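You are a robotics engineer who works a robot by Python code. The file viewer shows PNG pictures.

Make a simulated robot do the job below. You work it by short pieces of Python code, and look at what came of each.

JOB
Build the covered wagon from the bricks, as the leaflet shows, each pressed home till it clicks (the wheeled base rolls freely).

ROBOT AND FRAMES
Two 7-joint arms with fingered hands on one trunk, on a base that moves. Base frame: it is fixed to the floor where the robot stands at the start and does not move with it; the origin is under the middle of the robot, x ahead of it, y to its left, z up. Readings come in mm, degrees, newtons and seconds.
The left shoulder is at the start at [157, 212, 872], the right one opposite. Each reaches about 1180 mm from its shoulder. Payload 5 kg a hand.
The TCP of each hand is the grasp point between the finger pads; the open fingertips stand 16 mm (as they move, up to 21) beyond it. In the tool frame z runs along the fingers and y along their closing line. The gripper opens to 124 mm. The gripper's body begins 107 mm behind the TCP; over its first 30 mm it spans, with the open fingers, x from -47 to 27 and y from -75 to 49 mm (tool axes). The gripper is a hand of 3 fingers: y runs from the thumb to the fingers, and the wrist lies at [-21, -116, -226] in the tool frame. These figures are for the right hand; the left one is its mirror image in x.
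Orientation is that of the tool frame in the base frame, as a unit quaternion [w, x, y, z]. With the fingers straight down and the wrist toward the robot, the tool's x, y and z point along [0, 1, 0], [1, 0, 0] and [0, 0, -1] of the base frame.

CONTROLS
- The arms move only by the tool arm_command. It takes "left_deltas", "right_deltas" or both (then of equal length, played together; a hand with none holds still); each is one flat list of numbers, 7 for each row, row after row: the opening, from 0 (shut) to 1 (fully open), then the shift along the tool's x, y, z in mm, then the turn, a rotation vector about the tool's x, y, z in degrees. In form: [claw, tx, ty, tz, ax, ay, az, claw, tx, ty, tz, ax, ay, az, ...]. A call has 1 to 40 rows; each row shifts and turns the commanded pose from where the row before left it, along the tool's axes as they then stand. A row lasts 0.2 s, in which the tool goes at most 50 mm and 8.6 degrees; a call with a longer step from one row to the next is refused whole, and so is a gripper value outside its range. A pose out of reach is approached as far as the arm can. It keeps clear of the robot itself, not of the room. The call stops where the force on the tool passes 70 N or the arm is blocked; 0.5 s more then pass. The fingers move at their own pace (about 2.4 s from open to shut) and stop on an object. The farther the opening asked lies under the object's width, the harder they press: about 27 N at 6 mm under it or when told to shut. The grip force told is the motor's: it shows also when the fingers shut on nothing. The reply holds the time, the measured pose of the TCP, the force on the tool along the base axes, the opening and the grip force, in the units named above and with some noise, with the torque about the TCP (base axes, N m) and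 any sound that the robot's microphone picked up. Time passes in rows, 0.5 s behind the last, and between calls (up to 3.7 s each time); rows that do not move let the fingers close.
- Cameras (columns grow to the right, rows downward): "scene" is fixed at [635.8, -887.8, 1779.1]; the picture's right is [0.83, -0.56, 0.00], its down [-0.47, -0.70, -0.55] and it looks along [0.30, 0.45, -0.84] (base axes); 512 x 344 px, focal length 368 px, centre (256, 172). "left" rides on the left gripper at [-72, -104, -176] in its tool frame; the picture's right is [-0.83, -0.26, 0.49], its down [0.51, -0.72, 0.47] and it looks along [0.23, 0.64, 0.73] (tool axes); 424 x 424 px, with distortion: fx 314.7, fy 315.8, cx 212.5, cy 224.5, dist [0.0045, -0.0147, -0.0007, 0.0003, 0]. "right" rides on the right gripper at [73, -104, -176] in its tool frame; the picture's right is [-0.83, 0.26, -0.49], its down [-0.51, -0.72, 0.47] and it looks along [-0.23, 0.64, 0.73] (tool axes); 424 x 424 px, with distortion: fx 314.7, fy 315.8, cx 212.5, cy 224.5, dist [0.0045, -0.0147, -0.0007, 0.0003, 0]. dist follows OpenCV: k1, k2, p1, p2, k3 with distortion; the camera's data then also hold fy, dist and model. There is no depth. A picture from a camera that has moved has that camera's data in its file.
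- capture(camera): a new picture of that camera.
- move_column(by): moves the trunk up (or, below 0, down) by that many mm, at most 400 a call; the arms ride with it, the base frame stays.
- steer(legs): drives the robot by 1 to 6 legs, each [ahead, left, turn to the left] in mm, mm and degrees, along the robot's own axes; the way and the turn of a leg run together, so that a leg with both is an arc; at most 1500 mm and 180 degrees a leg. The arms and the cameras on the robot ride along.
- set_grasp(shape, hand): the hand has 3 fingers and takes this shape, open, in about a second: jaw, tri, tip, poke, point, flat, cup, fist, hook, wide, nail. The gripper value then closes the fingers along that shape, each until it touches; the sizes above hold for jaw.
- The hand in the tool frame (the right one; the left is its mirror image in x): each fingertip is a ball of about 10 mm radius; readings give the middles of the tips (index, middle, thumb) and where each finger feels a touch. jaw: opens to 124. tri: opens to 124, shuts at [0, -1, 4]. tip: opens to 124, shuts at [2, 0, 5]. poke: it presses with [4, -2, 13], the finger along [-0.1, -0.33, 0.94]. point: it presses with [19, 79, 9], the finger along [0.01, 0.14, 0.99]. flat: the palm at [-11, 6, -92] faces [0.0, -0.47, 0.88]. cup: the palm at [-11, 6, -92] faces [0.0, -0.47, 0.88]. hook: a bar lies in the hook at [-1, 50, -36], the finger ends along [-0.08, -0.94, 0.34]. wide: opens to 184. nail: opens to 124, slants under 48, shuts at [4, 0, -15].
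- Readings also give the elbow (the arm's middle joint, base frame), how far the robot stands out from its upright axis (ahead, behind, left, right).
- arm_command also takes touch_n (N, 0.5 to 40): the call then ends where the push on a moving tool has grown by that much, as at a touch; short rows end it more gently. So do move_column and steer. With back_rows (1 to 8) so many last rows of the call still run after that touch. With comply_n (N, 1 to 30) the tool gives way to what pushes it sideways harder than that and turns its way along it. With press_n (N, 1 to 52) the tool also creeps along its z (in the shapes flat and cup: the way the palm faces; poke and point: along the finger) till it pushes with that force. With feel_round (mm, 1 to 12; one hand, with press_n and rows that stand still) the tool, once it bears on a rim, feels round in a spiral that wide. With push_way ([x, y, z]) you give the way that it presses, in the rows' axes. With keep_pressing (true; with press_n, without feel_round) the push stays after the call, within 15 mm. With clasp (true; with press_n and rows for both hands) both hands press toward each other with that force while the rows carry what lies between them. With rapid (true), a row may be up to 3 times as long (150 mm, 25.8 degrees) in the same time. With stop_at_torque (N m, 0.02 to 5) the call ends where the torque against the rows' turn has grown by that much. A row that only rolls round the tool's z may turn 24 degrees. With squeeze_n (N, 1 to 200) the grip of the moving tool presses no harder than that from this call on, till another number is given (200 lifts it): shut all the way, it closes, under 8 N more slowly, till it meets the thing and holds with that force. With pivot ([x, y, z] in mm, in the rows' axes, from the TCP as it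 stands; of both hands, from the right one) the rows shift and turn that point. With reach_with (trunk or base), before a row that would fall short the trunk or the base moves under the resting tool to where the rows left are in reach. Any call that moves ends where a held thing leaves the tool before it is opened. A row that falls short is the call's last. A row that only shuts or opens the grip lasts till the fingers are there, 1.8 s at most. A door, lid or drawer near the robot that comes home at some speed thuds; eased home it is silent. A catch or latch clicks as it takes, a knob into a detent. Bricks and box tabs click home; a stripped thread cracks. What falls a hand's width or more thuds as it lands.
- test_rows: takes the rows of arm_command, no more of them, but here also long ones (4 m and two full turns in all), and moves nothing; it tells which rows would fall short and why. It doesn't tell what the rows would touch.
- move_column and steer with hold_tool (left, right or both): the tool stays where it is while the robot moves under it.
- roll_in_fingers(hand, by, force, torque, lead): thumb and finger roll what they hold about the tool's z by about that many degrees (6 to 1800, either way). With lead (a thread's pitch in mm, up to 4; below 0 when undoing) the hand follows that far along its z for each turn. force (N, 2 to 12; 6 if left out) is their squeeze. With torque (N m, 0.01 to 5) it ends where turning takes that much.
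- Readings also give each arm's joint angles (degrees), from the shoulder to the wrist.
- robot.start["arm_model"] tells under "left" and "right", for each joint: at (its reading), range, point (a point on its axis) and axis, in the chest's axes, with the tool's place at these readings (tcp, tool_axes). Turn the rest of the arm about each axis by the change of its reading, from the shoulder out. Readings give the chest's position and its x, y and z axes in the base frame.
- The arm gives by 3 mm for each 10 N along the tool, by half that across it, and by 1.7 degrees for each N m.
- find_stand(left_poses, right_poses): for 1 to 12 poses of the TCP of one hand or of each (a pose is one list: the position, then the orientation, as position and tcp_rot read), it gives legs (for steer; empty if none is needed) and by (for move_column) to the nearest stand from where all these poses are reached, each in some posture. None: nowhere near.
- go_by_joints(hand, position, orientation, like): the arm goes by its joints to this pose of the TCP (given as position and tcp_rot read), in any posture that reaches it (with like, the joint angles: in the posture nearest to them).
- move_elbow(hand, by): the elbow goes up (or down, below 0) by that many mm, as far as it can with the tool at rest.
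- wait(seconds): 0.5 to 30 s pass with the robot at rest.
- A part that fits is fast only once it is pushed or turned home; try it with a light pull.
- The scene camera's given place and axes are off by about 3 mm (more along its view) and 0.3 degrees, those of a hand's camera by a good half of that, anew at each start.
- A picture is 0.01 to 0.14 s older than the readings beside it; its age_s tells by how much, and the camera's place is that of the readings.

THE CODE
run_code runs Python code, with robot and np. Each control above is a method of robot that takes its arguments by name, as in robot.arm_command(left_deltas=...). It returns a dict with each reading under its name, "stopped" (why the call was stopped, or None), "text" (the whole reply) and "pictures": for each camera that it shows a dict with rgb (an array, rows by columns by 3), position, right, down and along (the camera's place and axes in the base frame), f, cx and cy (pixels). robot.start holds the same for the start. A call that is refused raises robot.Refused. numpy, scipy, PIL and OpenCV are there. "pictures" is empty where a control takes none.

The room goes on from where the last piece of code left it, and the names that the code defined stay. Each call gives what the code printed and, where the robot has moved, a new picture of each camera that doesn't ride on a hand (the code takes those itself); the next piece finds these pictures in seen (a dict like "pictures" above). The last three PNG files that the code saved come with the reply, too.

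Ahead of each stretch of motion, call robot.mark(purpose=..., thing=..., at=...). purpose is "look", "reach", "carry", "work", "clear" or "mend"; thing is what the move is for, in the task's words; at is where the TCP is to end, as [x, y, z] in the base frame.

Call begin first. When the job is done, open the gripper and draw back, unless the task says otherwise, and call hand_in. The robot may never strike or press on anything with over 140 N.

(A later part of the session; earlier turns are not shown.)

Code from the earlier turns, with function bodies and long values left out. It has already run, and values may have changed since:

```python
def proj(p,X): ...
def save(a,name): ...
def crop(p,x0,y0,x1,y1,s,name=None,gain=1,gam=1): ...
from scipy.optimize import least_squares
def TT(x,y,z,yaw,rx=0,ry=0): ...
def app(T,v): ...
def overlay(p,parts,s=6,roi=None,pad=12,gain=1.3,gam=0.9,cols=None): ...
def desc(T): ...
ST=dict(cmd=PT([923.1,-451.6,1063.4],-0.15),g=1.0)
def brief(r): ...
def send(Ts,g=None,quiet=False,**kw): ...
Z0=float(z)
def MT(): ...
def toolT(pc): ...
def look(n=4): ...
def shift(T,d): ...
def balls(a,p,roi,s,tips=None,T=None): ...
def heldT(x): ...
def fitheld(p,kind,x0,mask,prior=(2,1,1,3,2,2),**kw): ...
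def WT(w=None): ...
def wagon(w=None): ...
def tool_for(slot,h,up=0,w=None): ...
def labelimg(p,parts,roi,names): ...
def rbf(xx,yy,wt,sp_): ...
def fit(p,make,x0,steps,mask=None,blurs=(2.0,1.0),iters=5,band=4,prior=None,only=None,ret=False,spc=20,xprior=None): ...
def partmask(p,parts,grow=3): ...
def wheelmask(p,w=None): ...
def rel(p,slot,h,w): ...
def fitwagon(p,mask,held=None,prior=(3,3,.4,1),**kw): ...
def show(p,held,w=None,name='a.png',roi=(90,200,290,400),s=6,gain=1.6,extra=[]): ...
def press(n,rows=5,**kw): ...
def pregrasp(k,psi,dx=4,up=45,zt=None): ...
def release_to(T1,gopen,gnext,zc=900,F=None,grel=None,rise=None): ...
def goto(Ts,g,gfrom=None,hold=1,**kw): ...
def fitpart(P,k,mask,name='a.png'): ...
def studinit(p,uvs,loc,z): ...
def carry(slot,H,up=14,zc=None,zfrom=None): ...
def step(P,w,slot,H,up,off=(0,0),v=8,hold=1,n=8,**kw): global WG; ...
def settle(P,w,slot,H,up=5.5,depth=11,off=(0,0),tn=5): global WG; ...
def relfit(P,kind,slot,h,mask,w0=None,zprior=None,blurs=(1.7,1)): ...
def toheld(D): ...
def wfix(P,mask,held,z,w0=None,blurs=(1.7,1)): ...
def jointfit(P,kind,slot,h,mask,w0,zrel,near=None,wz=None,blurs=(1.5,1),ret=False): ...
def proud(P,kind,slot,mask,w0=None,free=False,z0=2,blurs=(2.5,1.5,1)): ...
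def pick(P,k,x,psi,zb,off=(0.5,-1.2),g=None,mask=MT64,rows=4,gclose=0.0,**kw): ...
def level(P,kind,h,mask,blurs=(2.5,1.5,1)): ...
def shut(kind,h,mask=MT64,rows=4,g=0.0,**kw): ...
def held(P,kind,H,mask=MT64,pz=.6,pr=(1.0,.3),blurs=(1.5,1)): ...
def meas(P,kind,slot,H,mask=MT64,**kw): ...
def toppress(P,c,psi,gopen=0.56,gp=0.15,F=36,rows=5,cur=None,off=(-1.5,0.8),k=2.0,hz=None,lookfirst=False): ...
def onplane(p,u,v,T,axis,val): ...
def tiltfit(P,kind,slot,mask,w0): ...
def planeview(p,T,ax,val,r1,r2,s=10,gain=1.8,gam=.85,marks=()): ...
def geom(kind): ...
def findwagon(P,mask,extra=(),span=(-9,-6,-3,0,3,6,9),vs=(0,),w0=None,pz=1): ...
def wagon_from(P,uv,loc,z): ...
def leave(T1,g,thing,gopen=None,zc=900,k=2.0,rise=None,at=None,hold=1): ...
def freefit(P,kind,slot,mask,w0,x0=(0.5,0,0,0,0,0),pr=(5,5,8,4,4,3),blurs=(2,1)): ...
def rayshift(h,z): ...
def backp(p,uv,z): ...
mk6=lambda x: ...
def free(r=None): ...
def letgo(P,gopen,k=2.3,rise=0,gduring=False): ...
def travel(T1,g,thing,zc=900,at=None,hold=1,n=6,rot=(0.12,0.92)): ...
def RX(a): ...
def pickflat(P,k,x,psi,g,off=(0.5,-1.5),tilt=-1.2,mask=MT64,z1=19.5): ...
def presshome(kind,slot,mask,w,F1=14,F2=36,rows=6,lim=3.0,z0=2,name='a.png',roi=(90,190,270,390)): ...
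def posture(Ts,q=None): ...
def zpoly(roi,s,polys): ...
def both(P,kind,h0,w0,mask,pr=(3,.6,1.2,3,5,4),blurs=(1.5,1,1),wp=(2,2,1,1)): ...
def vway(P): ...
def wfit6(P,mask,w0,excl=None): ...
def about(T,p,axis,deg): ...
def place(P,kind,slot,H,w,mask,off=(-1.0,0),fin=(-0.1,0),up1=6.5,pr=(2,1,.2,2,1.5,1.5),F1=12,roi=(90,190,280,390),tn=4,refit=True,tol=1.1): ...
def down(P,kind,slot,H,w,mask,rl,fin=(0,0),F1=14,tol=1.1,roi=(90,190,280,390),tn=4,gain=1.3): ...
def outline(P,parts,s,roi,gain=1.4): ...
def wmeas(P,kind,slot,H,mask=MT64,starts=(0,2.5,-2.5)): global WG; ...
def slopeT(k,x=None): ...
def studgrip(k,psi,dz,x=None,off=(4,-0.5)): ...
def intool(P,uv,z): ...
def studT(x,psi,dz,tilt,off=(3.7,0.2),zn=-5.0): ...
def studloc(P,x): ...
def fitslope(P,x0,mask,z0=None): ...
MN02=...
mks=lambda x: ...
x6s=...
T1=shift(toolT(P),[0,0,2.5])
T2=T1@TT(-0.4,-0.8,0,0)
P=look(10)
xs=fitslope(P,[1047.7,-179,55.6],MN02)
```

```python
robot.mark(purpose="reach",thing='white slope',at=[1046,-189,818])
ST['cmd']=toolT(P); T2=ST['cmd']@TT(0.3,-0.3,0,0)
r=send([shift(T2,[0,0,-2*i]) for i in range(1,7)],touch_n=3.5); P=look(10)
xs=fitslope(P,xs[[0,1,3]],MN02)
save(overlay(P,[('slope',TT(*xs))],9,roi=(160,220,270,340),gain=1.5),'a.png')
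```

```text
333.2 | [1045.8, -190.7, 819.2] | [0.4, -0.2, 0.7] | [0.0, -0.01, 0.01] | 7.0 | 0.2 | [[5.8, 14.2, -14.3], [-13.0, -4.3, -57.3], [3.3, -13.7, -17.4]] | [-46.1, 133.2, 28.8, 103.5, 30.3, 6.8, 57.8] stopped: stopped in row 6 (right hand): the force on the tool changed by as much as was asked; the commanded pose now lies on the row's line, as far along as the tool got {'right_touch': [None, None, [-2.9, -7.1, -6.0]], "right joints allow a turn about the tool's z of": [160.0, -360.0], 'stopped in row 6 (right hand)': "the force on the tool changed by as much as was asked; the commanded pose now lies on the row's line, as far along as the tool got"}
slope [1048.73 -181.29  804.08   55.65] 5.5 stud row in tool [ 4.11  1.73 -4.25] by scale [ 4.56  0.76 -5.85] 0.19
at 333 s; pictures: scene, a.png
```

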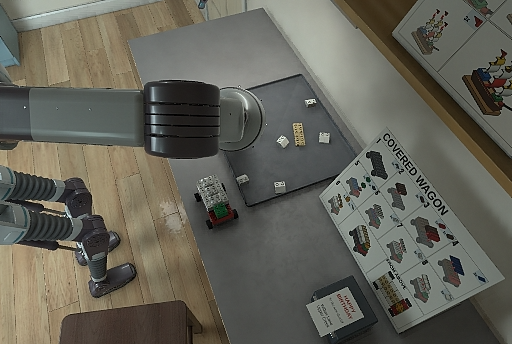

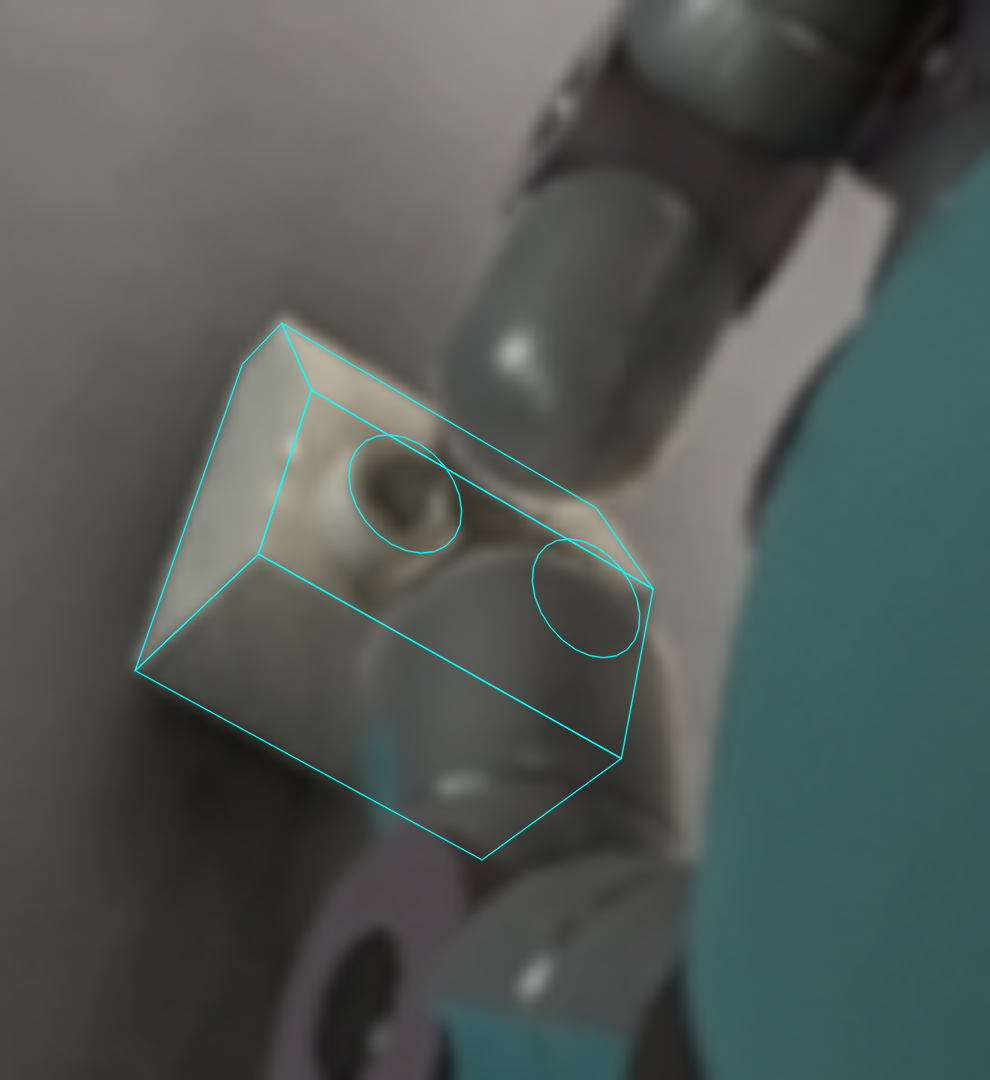

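```python
r=send([ST['cmd']]*4,g=0.0,squeeze_n=7); P=look(12)
MN00=MN02&zpoly((160,220),9,[[(400,430),(405,540),(430,540),(460,490),(540,470),(620,480),(690,560),(720,800),(390,800),(365,650),(385,580)]])
x6s,inf=fit(P,mks,[*xs,0,0],[.25,.25,.25,.5,.8,.8],mask=MN00,blurs=(2,1.3,1),iters=8,prior=[5,5,.5,5,4,6]); print(x6s.round(2),inf['rms'],(np.linalg.inv(toolT(P))@np.r_[app(mks(x6s)[0][1],np.array([-8,0,19.2])),1]).round(1))
save(overlay(P,mks(x6s),9,roi=(160,220,270,340),gain=1.7),'a.png')
```

```text
334.7 | [1045.7, -190.7, 819.0] | [-0.1, 0.0, -0.1] | [0.0, 0.0, 0.02] | 2.7 | 3.6 | [[6.0, 10.7, -14.8], [-12.4, -3.0, -66.5], [2.1, -11.9, -17.2]] | [-46.1, 133.2, 28.8, 103.5, 30.3, 6.9, 57.8] stopped: None {'left_mean force': [0.18, -0.05, 0.01], 'right_mean force': [-0.13, 0.06, 1.16], 'right_touch': [[9.7, 3.7, -6.1], None, [7.3, -6.3, -7.0]], "right joints allow a turn about the tool's z of": [160.0, -360.0]}
[1048.38 -182.2   804.18   62.78    0.93   -1.11] 4.6 [ 2.5  0.6 -4.5  1. ]
at 335 s; pictures: scene, a.png
```

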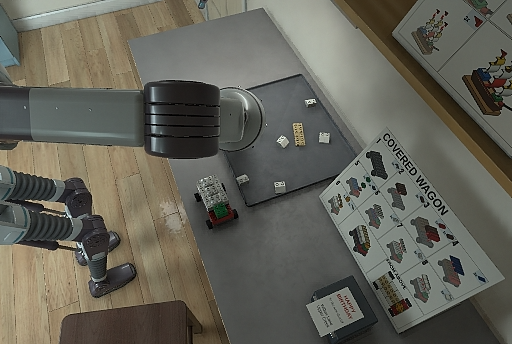

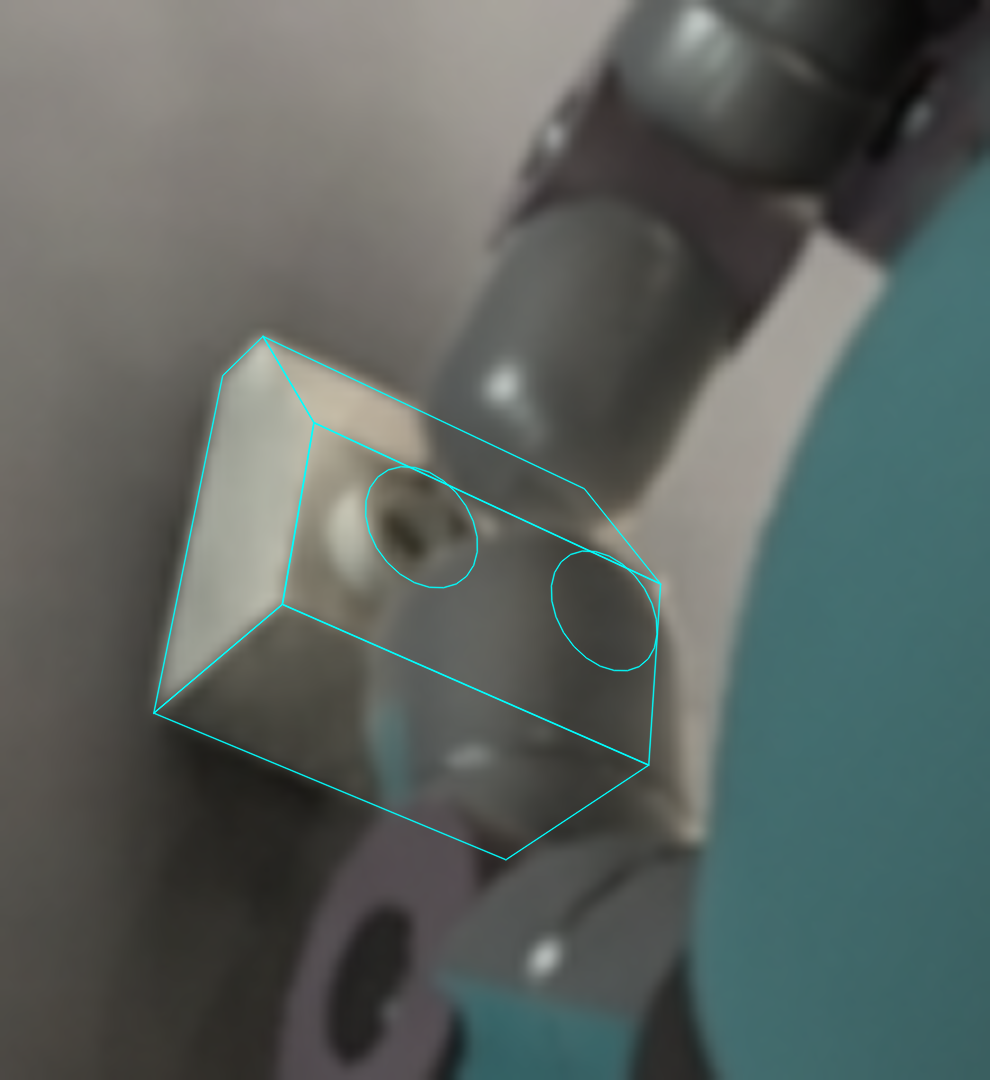

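```python
robot.mark(purpose="carry",thing='white slope',at=[840,-356,895])
c0=ST['cmd'].copy()
r=send([c0,c0]+[shift(c0,[0,0,z]) for z in (1,3,6,10,10)],g=0.0,squeeze_n=11); P=look(12)
def heldfree(P,h0,mask,pr=(3,3,.6,6,8,8),kind='slope'):
    h,inf=fitheld(P,kind,h0,mask,prior=pr,blurs=(2,1.3,1),iters=8)
    print('held',h.round(2),inf['sd'],inf['rms'],'row',(heldT(h)@[-8,0,19.2,1])[:3].round(1)); return h
h0=toheld(np.linalg.inv(c0)@mks(x6s)[0][1]); print(h0.round(2))
h=heldfree(P,h0,MN00)
save(overlay(P,[('slope',toolT(P)@heldT(h))],9,roi=(160,220,270,340),gain=1.7),'a.png')
```

```text
336.2 | [1044.7, -189.0, 828.5] | [-0.1, -0.8, 0.3] | [0.0, 0.0, 0.04] | 2.4 | 5.0 | [[6.0, 10.7, -14.8], [-11.6, -4.3, -68.0], [2.1, -11.9, -17.2]] | [-44.6, 133.5, 27.9, 104.1, 30.5, 7.0, 58.3] stopped: None {'right_touch': [[10.0, 4.3, -5.5], None, [9.9, -5.6, -7.0]], "right joints allow a turn about the tool's z of": [160.0, -360.0]}
[ 2.16  6.85 11.29  6.69  2.12  7.05]
held [ 5.13  3.45 11.23  6.79  1.94  8.78] [0.09 0.24 0.4  0.25 0.25 0.3 ] 4.5 row [ 3.9 -1.4 -9. ]
at 336 s; pictures: scene, a.png
```

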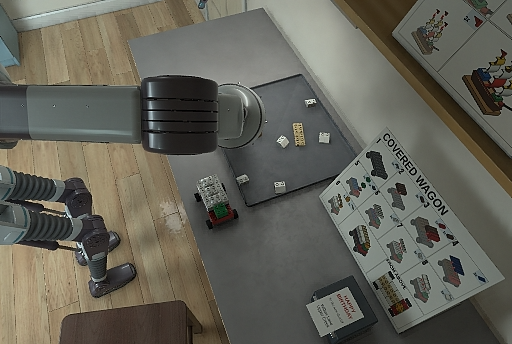

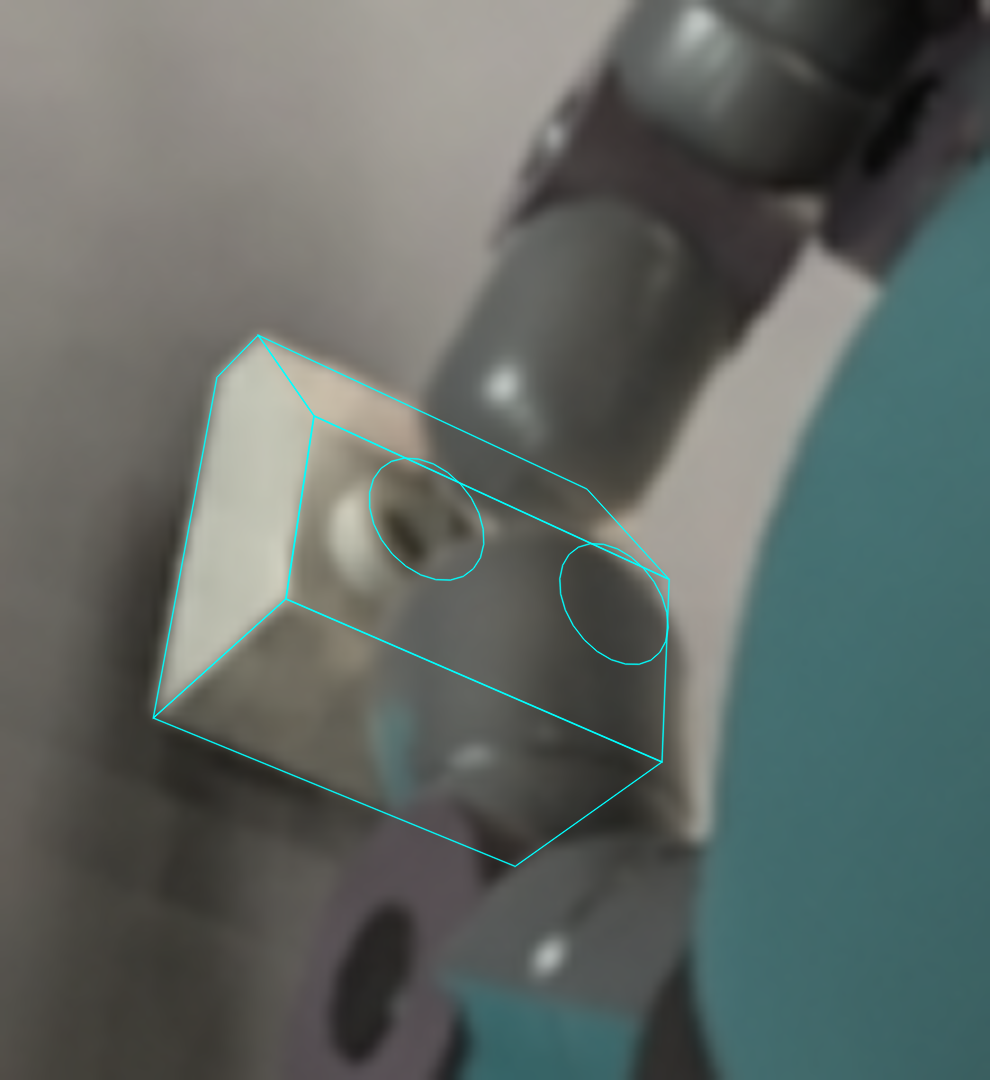

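```python
def rowfix(h,zrow):
    """slide the held pose along the camera ray so that the stud row lies at tool z = zrow"""
    T=heldT(h); p=(T@[-8,0,19.2,1])[:3]; c=np.array([73,-104,-176.]); q=p+(c-p)*(zrow-p[2])/(c[2]-p[2]); T[:3,3]+=q-p; return toheld(T)
h=heldfree(P,rowfix(h,-5.0),MN00,pr=(3,3,.15,4,4,4)); H=rowfix(h,-5.0); print(H.round(2),(heldT(H)@[-8,8,20.2,1]).round(1),(heldT(H)@[-8,-8,20.2,1]).round(1))
slot=TT(-16,16,51.2,90)
ST['cmd']=toolT(P)
P=carry(slot,H,up=13,zc=925,zfrom=905)
assert ST['r']['stopped'] is None
w,rl=wmeas(P,'slope',slot,H,MN00)
h=heldfree(P,H,MN00,pr=(2,2,.15,3,2,2))
save(outline(P,wagon(w)+[('slope',toolT(P)@heldT(H))],5,(90,200,320,424),gain=1.2),'a.png')
```

```text
held [ 4.07  5.87 15.18  7.15  2.47  7.97] [0.08 0.13 0.14 0.28 0.32 0.32] 4.6 row [ 2.6  0.8 -4.9]
[ 4.1   5.83 15.11  7.33  2.48  7.97] [10.5 -0.1 -6.3  1. ] [-5.4  1.9 -5.6  1. ]
339.7 | [835.9, -390.3, 904.7] | [0.4, -0.1, 0.6] | [-0.01, -0.02, 0.0] | 1.1 | 4.9 | [[6.0, 10.7, -14.8], [-12.2, -3.1, -69.9], [2.9, -11.0, -16.1]] | [-24.5, 74.3, 26.0, 142.8, 21.8, -66.6, 71.3] stopped: None {'right_touch': [[9.7, 3.7, -6.5], None, [9.4, -4.9, -5.3]], "right joints allow a turn about the tool's z of": [10.0, -270.0]}
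aim [ 834.52 -389.11  904.02  -16.3    -8.22   -1.45] is [ 835.37 -388.93  904.22  -16.01   -7.94   -1.75]
wagon [ 823.84 -401.88  825.51  -98.93] [10.3, 10.2, 10.4] rel [-1.22  1.64 13.23 -0.31 -0.26  0.1 ]
held [ 5.03  6.84 15.08  9.48  3.19  4.89] [0.1  0.15 0.14 0.4  0.49 0.35] 9.6 row [ 2.9  0.8 -4.7]
at 340 s; pictures: scene, a.png
```

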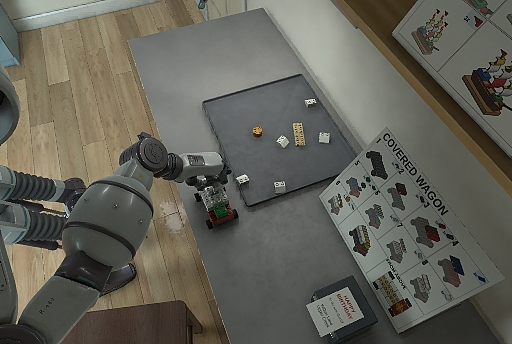

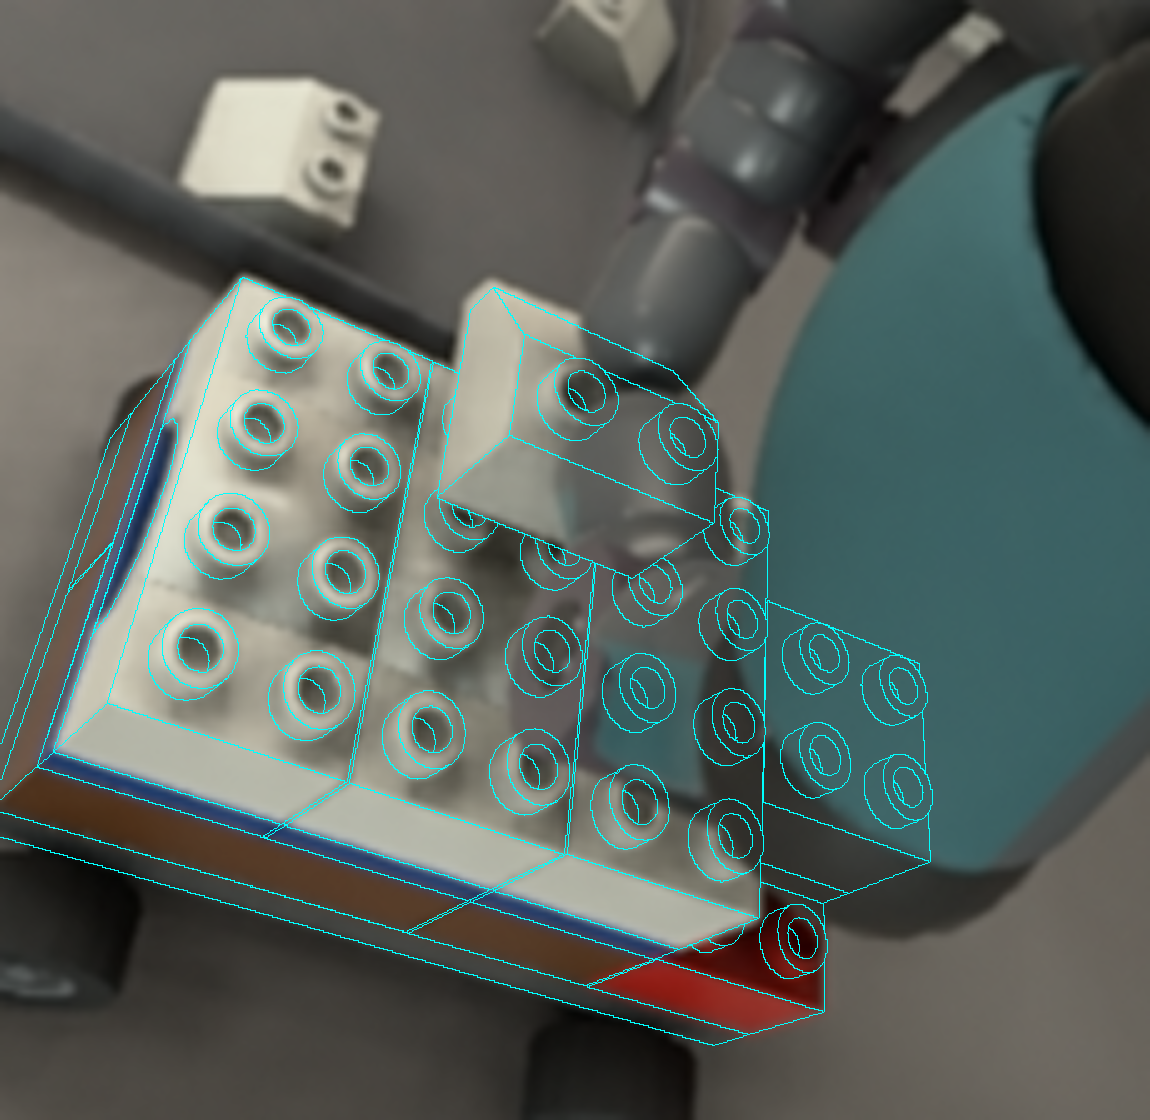

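```python
P=look(14)
h,w=both(P,'slope',h,w,MN00,pr=(2,2,.15,4,4,4))
h,w=both(P,'slope',h,w,MN00,pr=(2,2,.15,4,4,4))
H=rowfix(h,-4.9); print((heldT(H)@[-8,8,20.2,1]).round(1),ST['r']['right_touch'])
save(overlay(P,[('slope',toolT(P)@heldT(H))],11,roi=(160,240,250,330),gain=1.4),'b.png')
P=step(P,w,slot,H,6.8,v=4,n=14)
h,w=both(P,'slope',H,w,MN00,pr=(2,2,.15,4,4,4)); print((heldT(h)@[-8,8,20.2,1]).round(1))
save(overlay(P,[('slope',toolT(P)@heldT(h))],11,roi=(160,240,250,330),gain=1.4),'a.png')
```

```text
wagon [ 823.75 -401.8   825.75  -98.92] held [ 5.09  6.88 15.11 10.47  4.81  4.44] [0.09 0.15 0.15 0.4  0.46 0.45] 10.1 rel [-2.    2.91 13.11  3.    1.73  3.45]
wagon [ 823.77 -401.84  825.67  -98.94] held [ 5.12  6.86 15.1  10.42  4.97  4.61] [0.09 0.14 0.14 0.31 0.45 0.53] 10.2 rel [-2.07  2.87 13.19  2.83  1.89  3.42]
[10.2 -0.7 -6.6  1. ] [[9.7, 3.7, -6.5], None, [9.4, -4.9, -5.3]]
340.9 | [832.3, -390.2, 898.0] | [0.2, -0.3, -0.2] | [0.02, -0.01, 0.0] | 1.1 | 5.2 | [[6.0, 10.7, -14.8], [-12.2, -3.1, -69.9], [2.9, -11.0, -16.1]] | [-21.9, 79.7, 21.5, 142.6, 22.5, -71.9, 77.6] stopped: None {'right_touch': [[9.7, 3.6, -6.7], None, [9.8, -4.4, -5.7]], "right joints allow a turn about the tool's z of": [80.0, -260.0]}
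wagon [ 825.79 -402.12  825.07  -99.1 ] held [ 5.21  6.56 14.79  9.91  6.33  5.4 ] [0.18 0.15 0.14 0.36 0.67 0.57] 10.6 rel [ 0.51 -0.8   6.47 -0.73  1.24 -0.8 ]
[ 9.8 -0.3 -6.8  1. ]
at 341 s; pictures: scene, b.png, a.png
```

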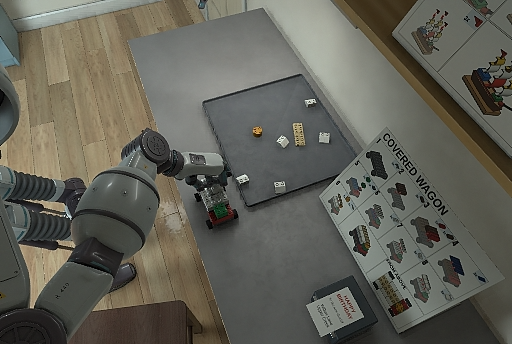

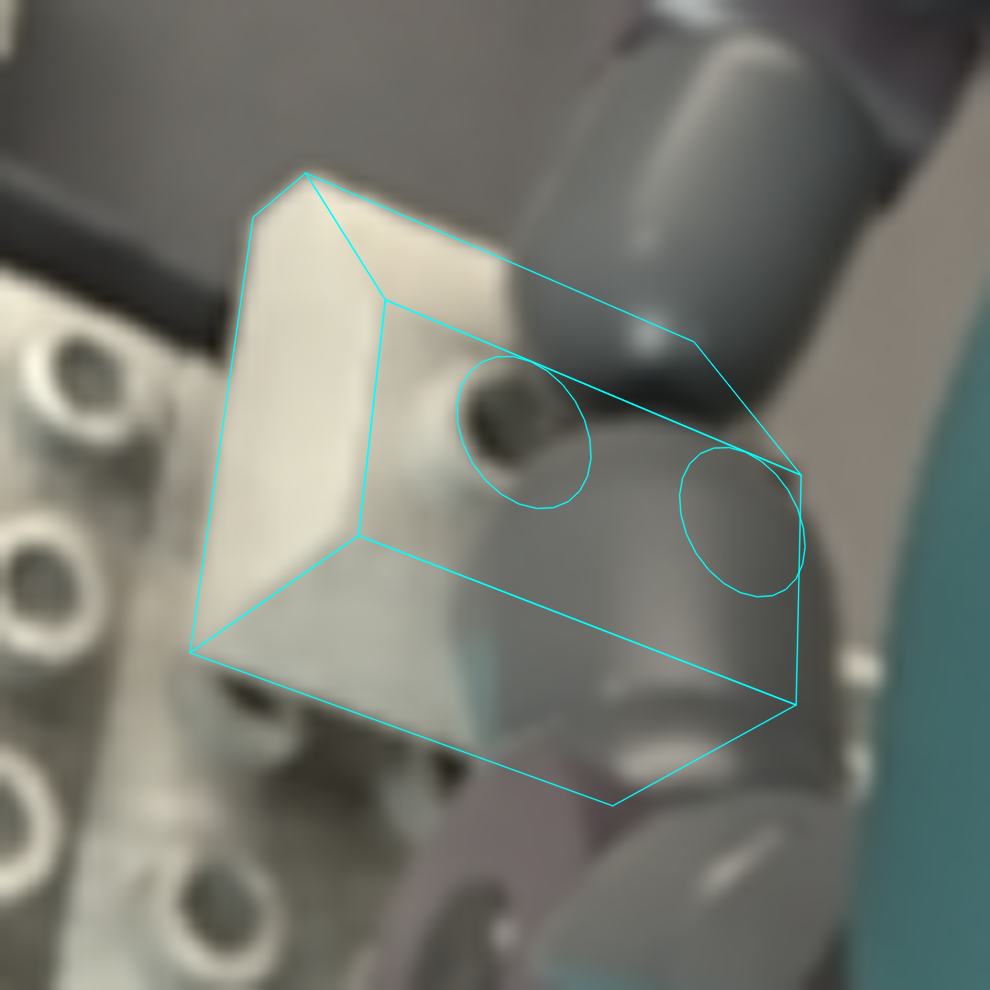

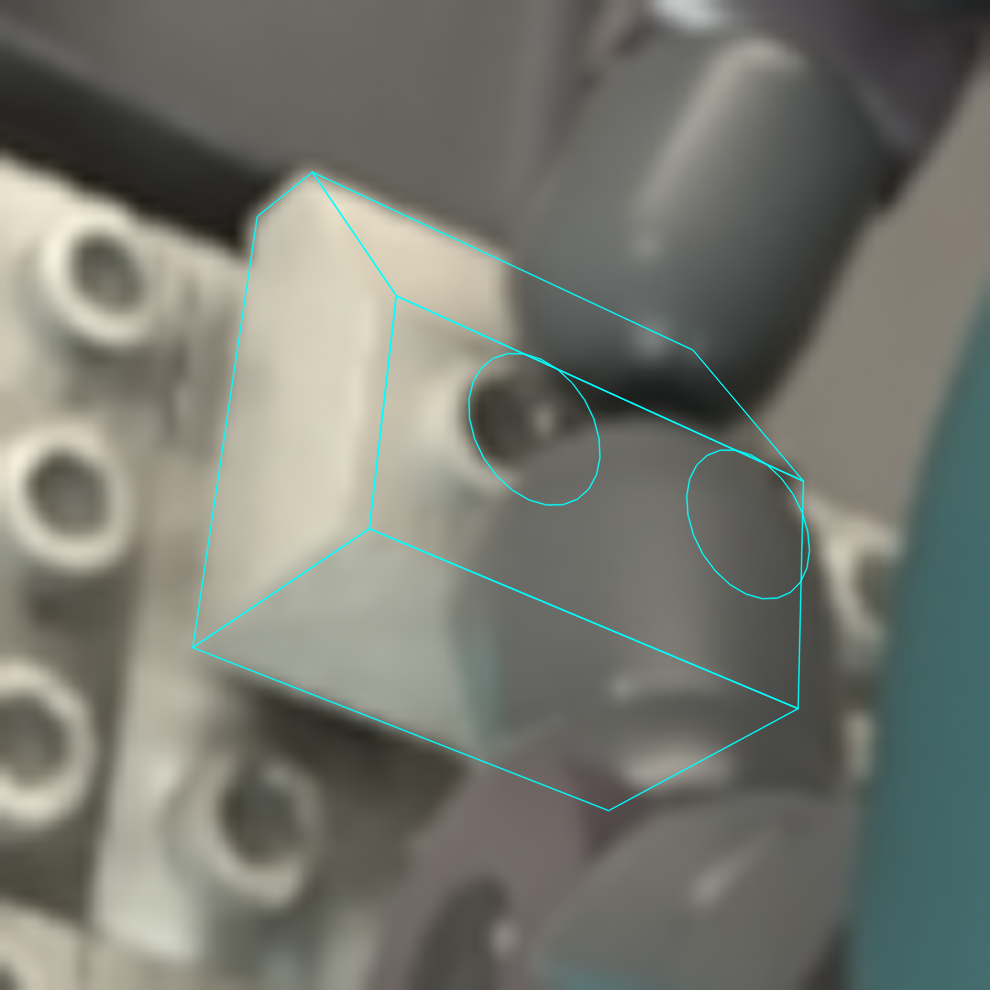

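```python
H[4]=4.0
w,rl=wmeas(P,'slope',slot,H,MN00,starts=(0,))
P,x,heard=down(P,'slope',slot,H,w,MN00,rl,fin=(0,0),F1=0,roi=(140,220,270,360),tn=3.5,gain=1.2)
brief(ST['r'])
h,w=both(P,'slope',H,x[:4],MN00,pr=(2,2,.3,4,4,4))
```

```text
wagon [ 825.82 -402.12  825.06  -99.06] [11.0] rel [ 0.52 -0.7   6.47 -0.   -1.15 -0.19]
[834.2, -391.6, 893.7] [-1.2, 0.4, 0.7] [0.0, -0.05, 0.0] None stopped in row 6 (right hand): the force on the tool changed by as much as was asked; the commanded pose now lies on the row's line, as far along as the tool got
wagon [ 824.86 -403.02  826.37  -98.99] [11.0, 10.9, 18.6] rel [-1.11 -0.83  1.99 -0.01  0.01 -0.16]
wagon [ 824.95 -403.09  826.2   -98.96] part up [3.73] [0.14] 11.0
HEARD None
342.5 | [834.2, -391.6, 893.7] | [-1.2, 0.4, 0.7] | [0.0, -0.05, 0.0] | 0.2 | 7.9 | [[6.0, 9.3, -15.4], [-12.5, -2.9, -71.0], [2.1, -11.2, -15.6]] | [-21.9, 78.7, 21.5, 142.1, 22.6, -70.6, 77.1] stopped: stopped in row 6 (right hand): the force on the tool changed by as much as was asked; the commanded pose now lies on the row's line, as far along as the tool got {'right_touch': [[7.7, 2.9, -5.7], None, [9.7, -6.1, -5.8]], "right joints allow a turn about the tool's z of": [10.0, -260.0], 'stopped in row 6 (right hand)': "the force on the tool changed by as much as was asked; the commanded pose now lies on the row's line, as far along as the tool got"}
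wagon [ 824.91 -403.06  826.28  -98.96] held [ 4.43  8.27 14.76  6.79 -2.12  2.22] [0.16 0.17 0.28 0.42 0.66 0.6 ] 10.9 rel [-0.05  0.52  2.32  2.42 -5.88 -4.18]
at 343 s; pictures: scene, a.png
```

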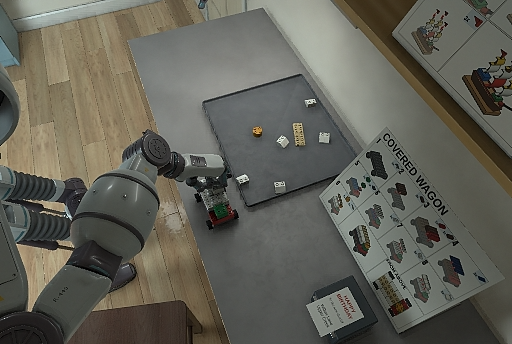

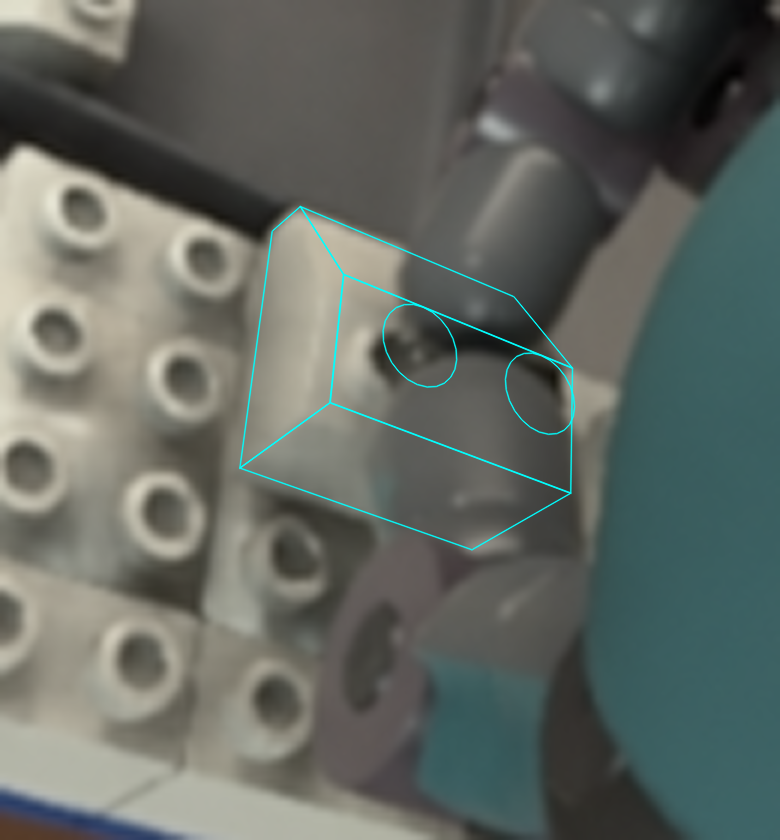

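```python
P=look(20)
MN00b=MN00&zpoly((140,220),6,[[(390,270),(400,330),(420,360),(380,400),(360,470),(380,560),(600,560),(600,250)]])
for st in [(2.3,2.4,-5.9,0,0.5,-4.2),(3.5,0,-2,-1,0,0)]:
    xx,mkp=freefit(P,'slope',slot,MN00b,w,st,pr=(1.5,5,8,3,3,6),blurs=(1.5,1,1))
    if st[0]==2.3: xa=xx; pa=mkp(xx)[-1]
    else: pb=mkp(xx)[-1]
save(np.hstack([overlay(P,[q],8,roi=(165,240,245,325),gain=1.4) for q in (pa,pb)]),'a.png')
a=crop(P,165,240,245,325,12,gain=1.0,gam=1.0).astype(np.float32); save(np.clip((a-90)*2.2,0,255),'b.png')
```

```text
wagon [ 824.9  -403.04  826.32  -98.96] up,roll,pitch,du,dv,yaw [ 3.16 -0.39 -8.7  -0.2   0.28 -4.79] [0.47 0.72 0.74 0.25 0.42 0.75] 11.0
wagon [ 824.99 -403.15  826.11  -98.94] up,roll,pitch,du,dv,yaw [ 5.21 -0.88 -8.21 -1.54 -1.44 -5.73] [0.48 0.65 0.67 0.31 0.4  0.46] 11.0
at 343 s; pictures: a.png, b.png
```

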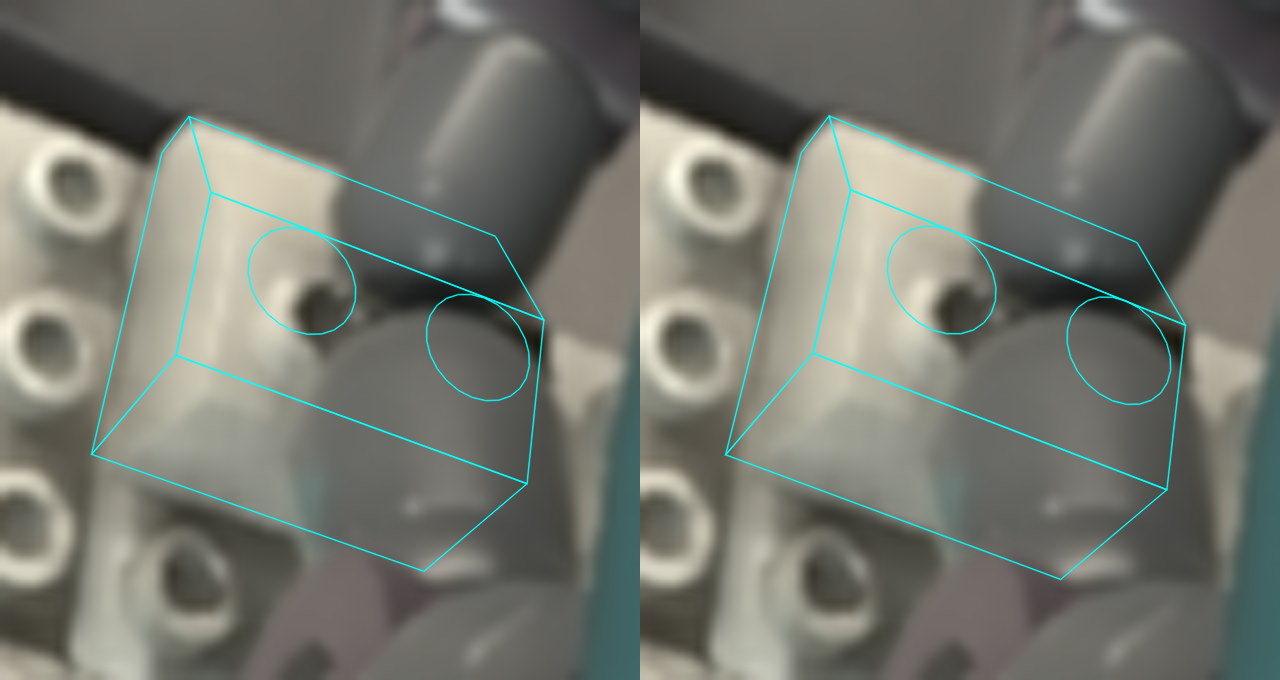

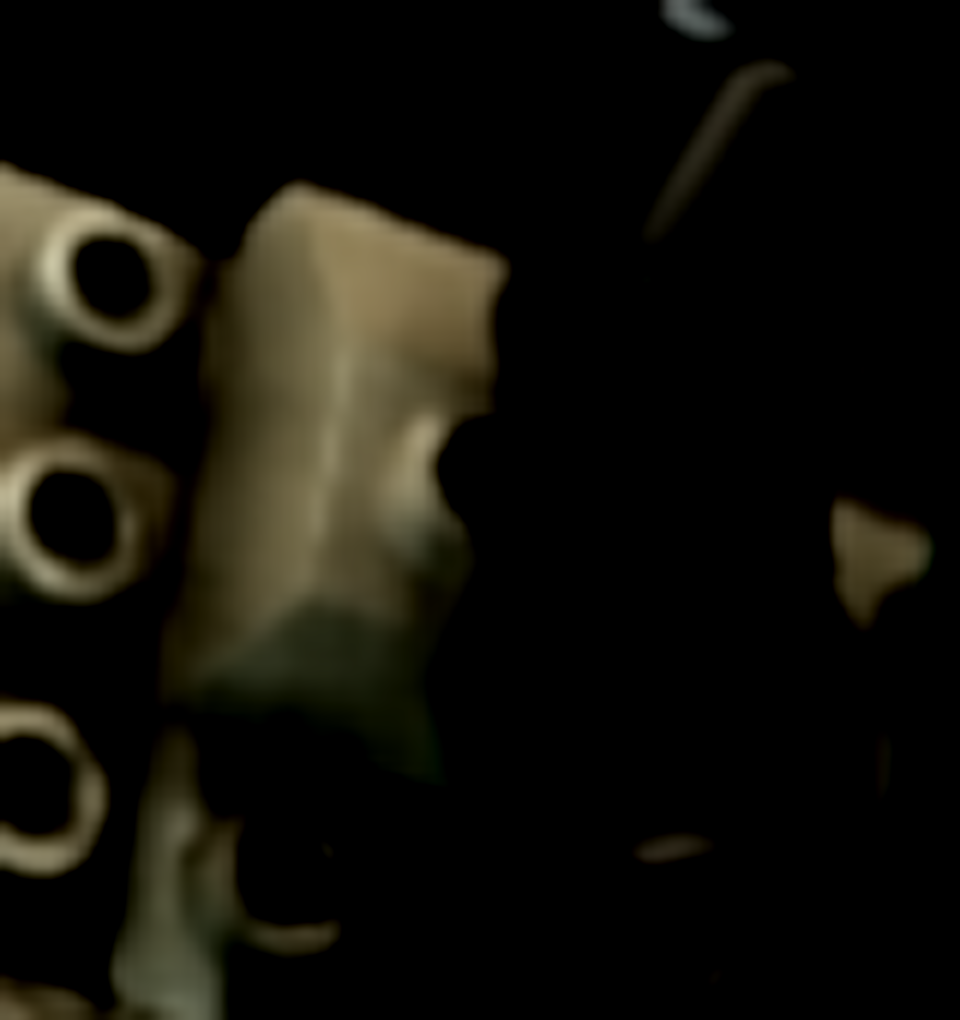

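```python
def ptfit(P,w,slot,pts,lines,x0,pr,org,s):
    mkT=lambda x: WT(w)@TT(slot[0,3]+x[3],slot[1,3]+x[4],slot[2,3]+x[0],0,x[1],x[2])@TT(0,0,0,x[5]+np.degrees(np.arctan2(slot[1,0],slot[0,0])))
    px=lambda q: np.array(org)+(np.array(q,float)+.5)/s-.5
    def res(x):
        T=mkT(x); r=[]
        for X,q in pts: r+=list((proj(P,app(T,np.array([X],float)))[0]-px(q))/.5)
        for A,B,q in lines:
            a,b=proj(P,app(T,np.array([A,B],float))); n=np.array([-(b-a)[1],(b-a)[0]]); r.append(n@(px(q)-a)/np.linalg.norm(n)/.4)
        return np.r_[r,(x-x0)/pr]
    o=least_squares(res,np.array(x0,float)); print('up,roll,pitch,du,dv,yaw',o.x.round(2),'res',np.round(o.fun[:-6],1)); return o.x,mkT(o.x)
pts=[((16,15.75,6.7),(298,183)),((0,15.75,19.2),(345,345)),((-15.75,15.75,19.2),(318,602)),((-15.75,15.75,0),(165,700)),((-8,8,23.7),(482,462))]
lines=[((16,16,6.7),(16,-16,6.7),(505,256)),((-15.75,16,0),(-15.75,-16,0),(440,785))]
xq,Tq=ptfit(P,w,slot,pts,lines,np.array([3.,0,0,0,0,0]),np.array([2,6,6,4,4,6.]),(165,240),12)
print('stud in tool',(np.linalg.inv(toolT(P))@Tq@[-8,8,20.2,1]).round(1))
save(overlay(P,[('slope',Tq)],12,roi=(165,240,245,325),gain=1.4),'a.png')
```

```text
up,roll,pitch,du,dv,yaw [ 0.32  4.19 -5.77  2.26  2.43  0.22] res [-0.8 -0.3  0.2 -1.8 -1.5 -1.2  0.7  1.2  1.4  2.1  0.3 -0.3]
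stud in tool [ 9.6  1.  -2.9  1. ]
at 343 s; pictures: a.png
```

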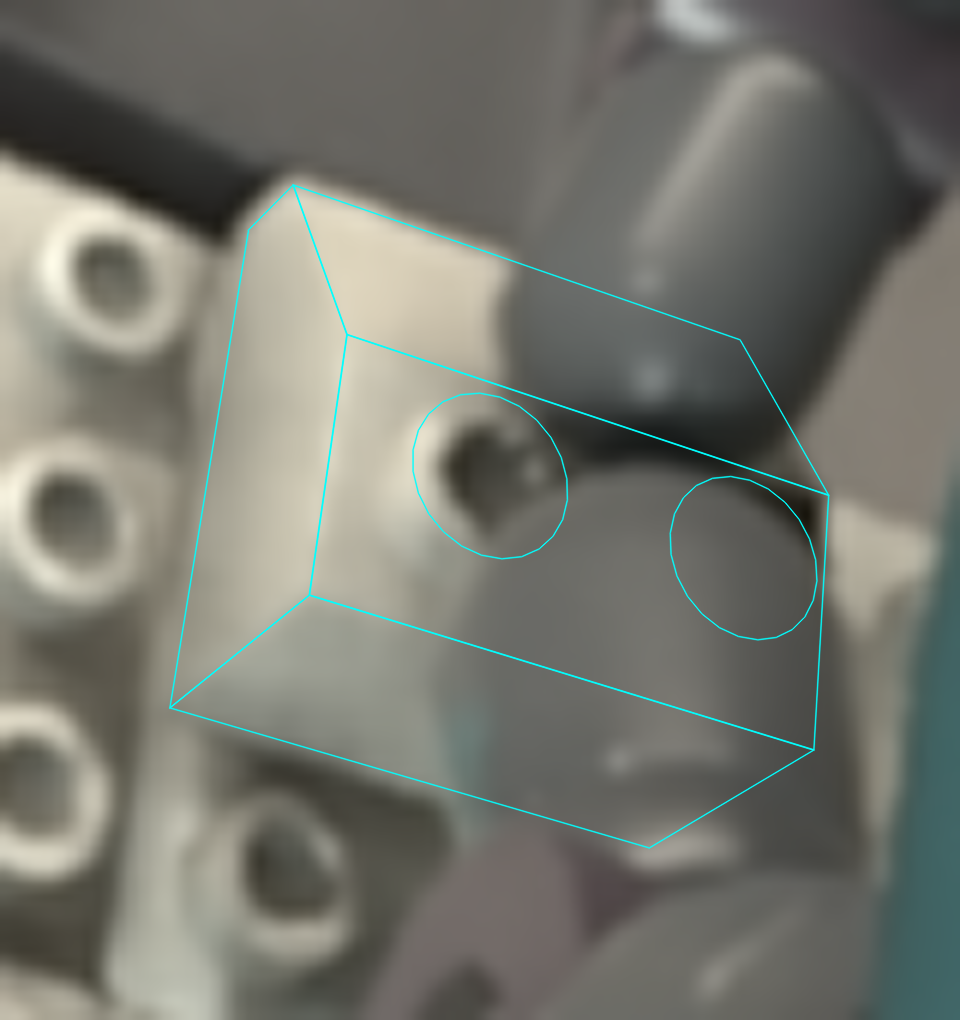

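```python
robot.mark(purpose="work",thing='white slope',at=[834,-392,891])
ST['cmd']=toolT(P); c0=ST['cmd'].copy()
r=send([c0,shift(c0,[0,0,1.0]),shift(c0,[0,0,1.0])],g=0.048); P=look(20)
w,rl=wmeas(P,'slope',slot,toheld(np.linalg.inv(toolT(P))@WT(w)@TT(0,0,3,0)@slot),MN00b,starts=(0,))
def enh(P,roi,s,lo=70,k=2.0): a=crop(P,*roi,s,gain=1.0,gam=1.0).astype(np.float32); return np.clip((a-lo)*k,0,255).astype(np.uint8)
save(overlay(P,[('slope',WT(w)@TT(0,0,3,0)@slot)],12,roi=(165,240,245,325),gain=1.4),'a.png')
save(enh(P,(165,240,245,325),12,50,1.9),'b.png')
```

```text
344.2 | [833.5, -391.2, 894.0] | [0.1, 0.5, -0.4] | [0.0, -0.01, 0.0] | 6.4 | 0.0 | [[6.4, 13.1, -15.1], [-11.7, -5.0, -63.2], [2.1, -14.3, -16.3]] | [-21.9, 78.7, 21.6, 142.1, 22.8, -70.7, 77.0] stopped: None {"right joints allow a turn about the tool's z of": [10.0, -260.0]}
wagon [ 823.35 -402.96  825.12  -99.03] [11.1] rel [-0.17  1.53  4.16 -0.01 -0.01  0.22]
at 344 s; pictures: scene, a.png, b.png
```

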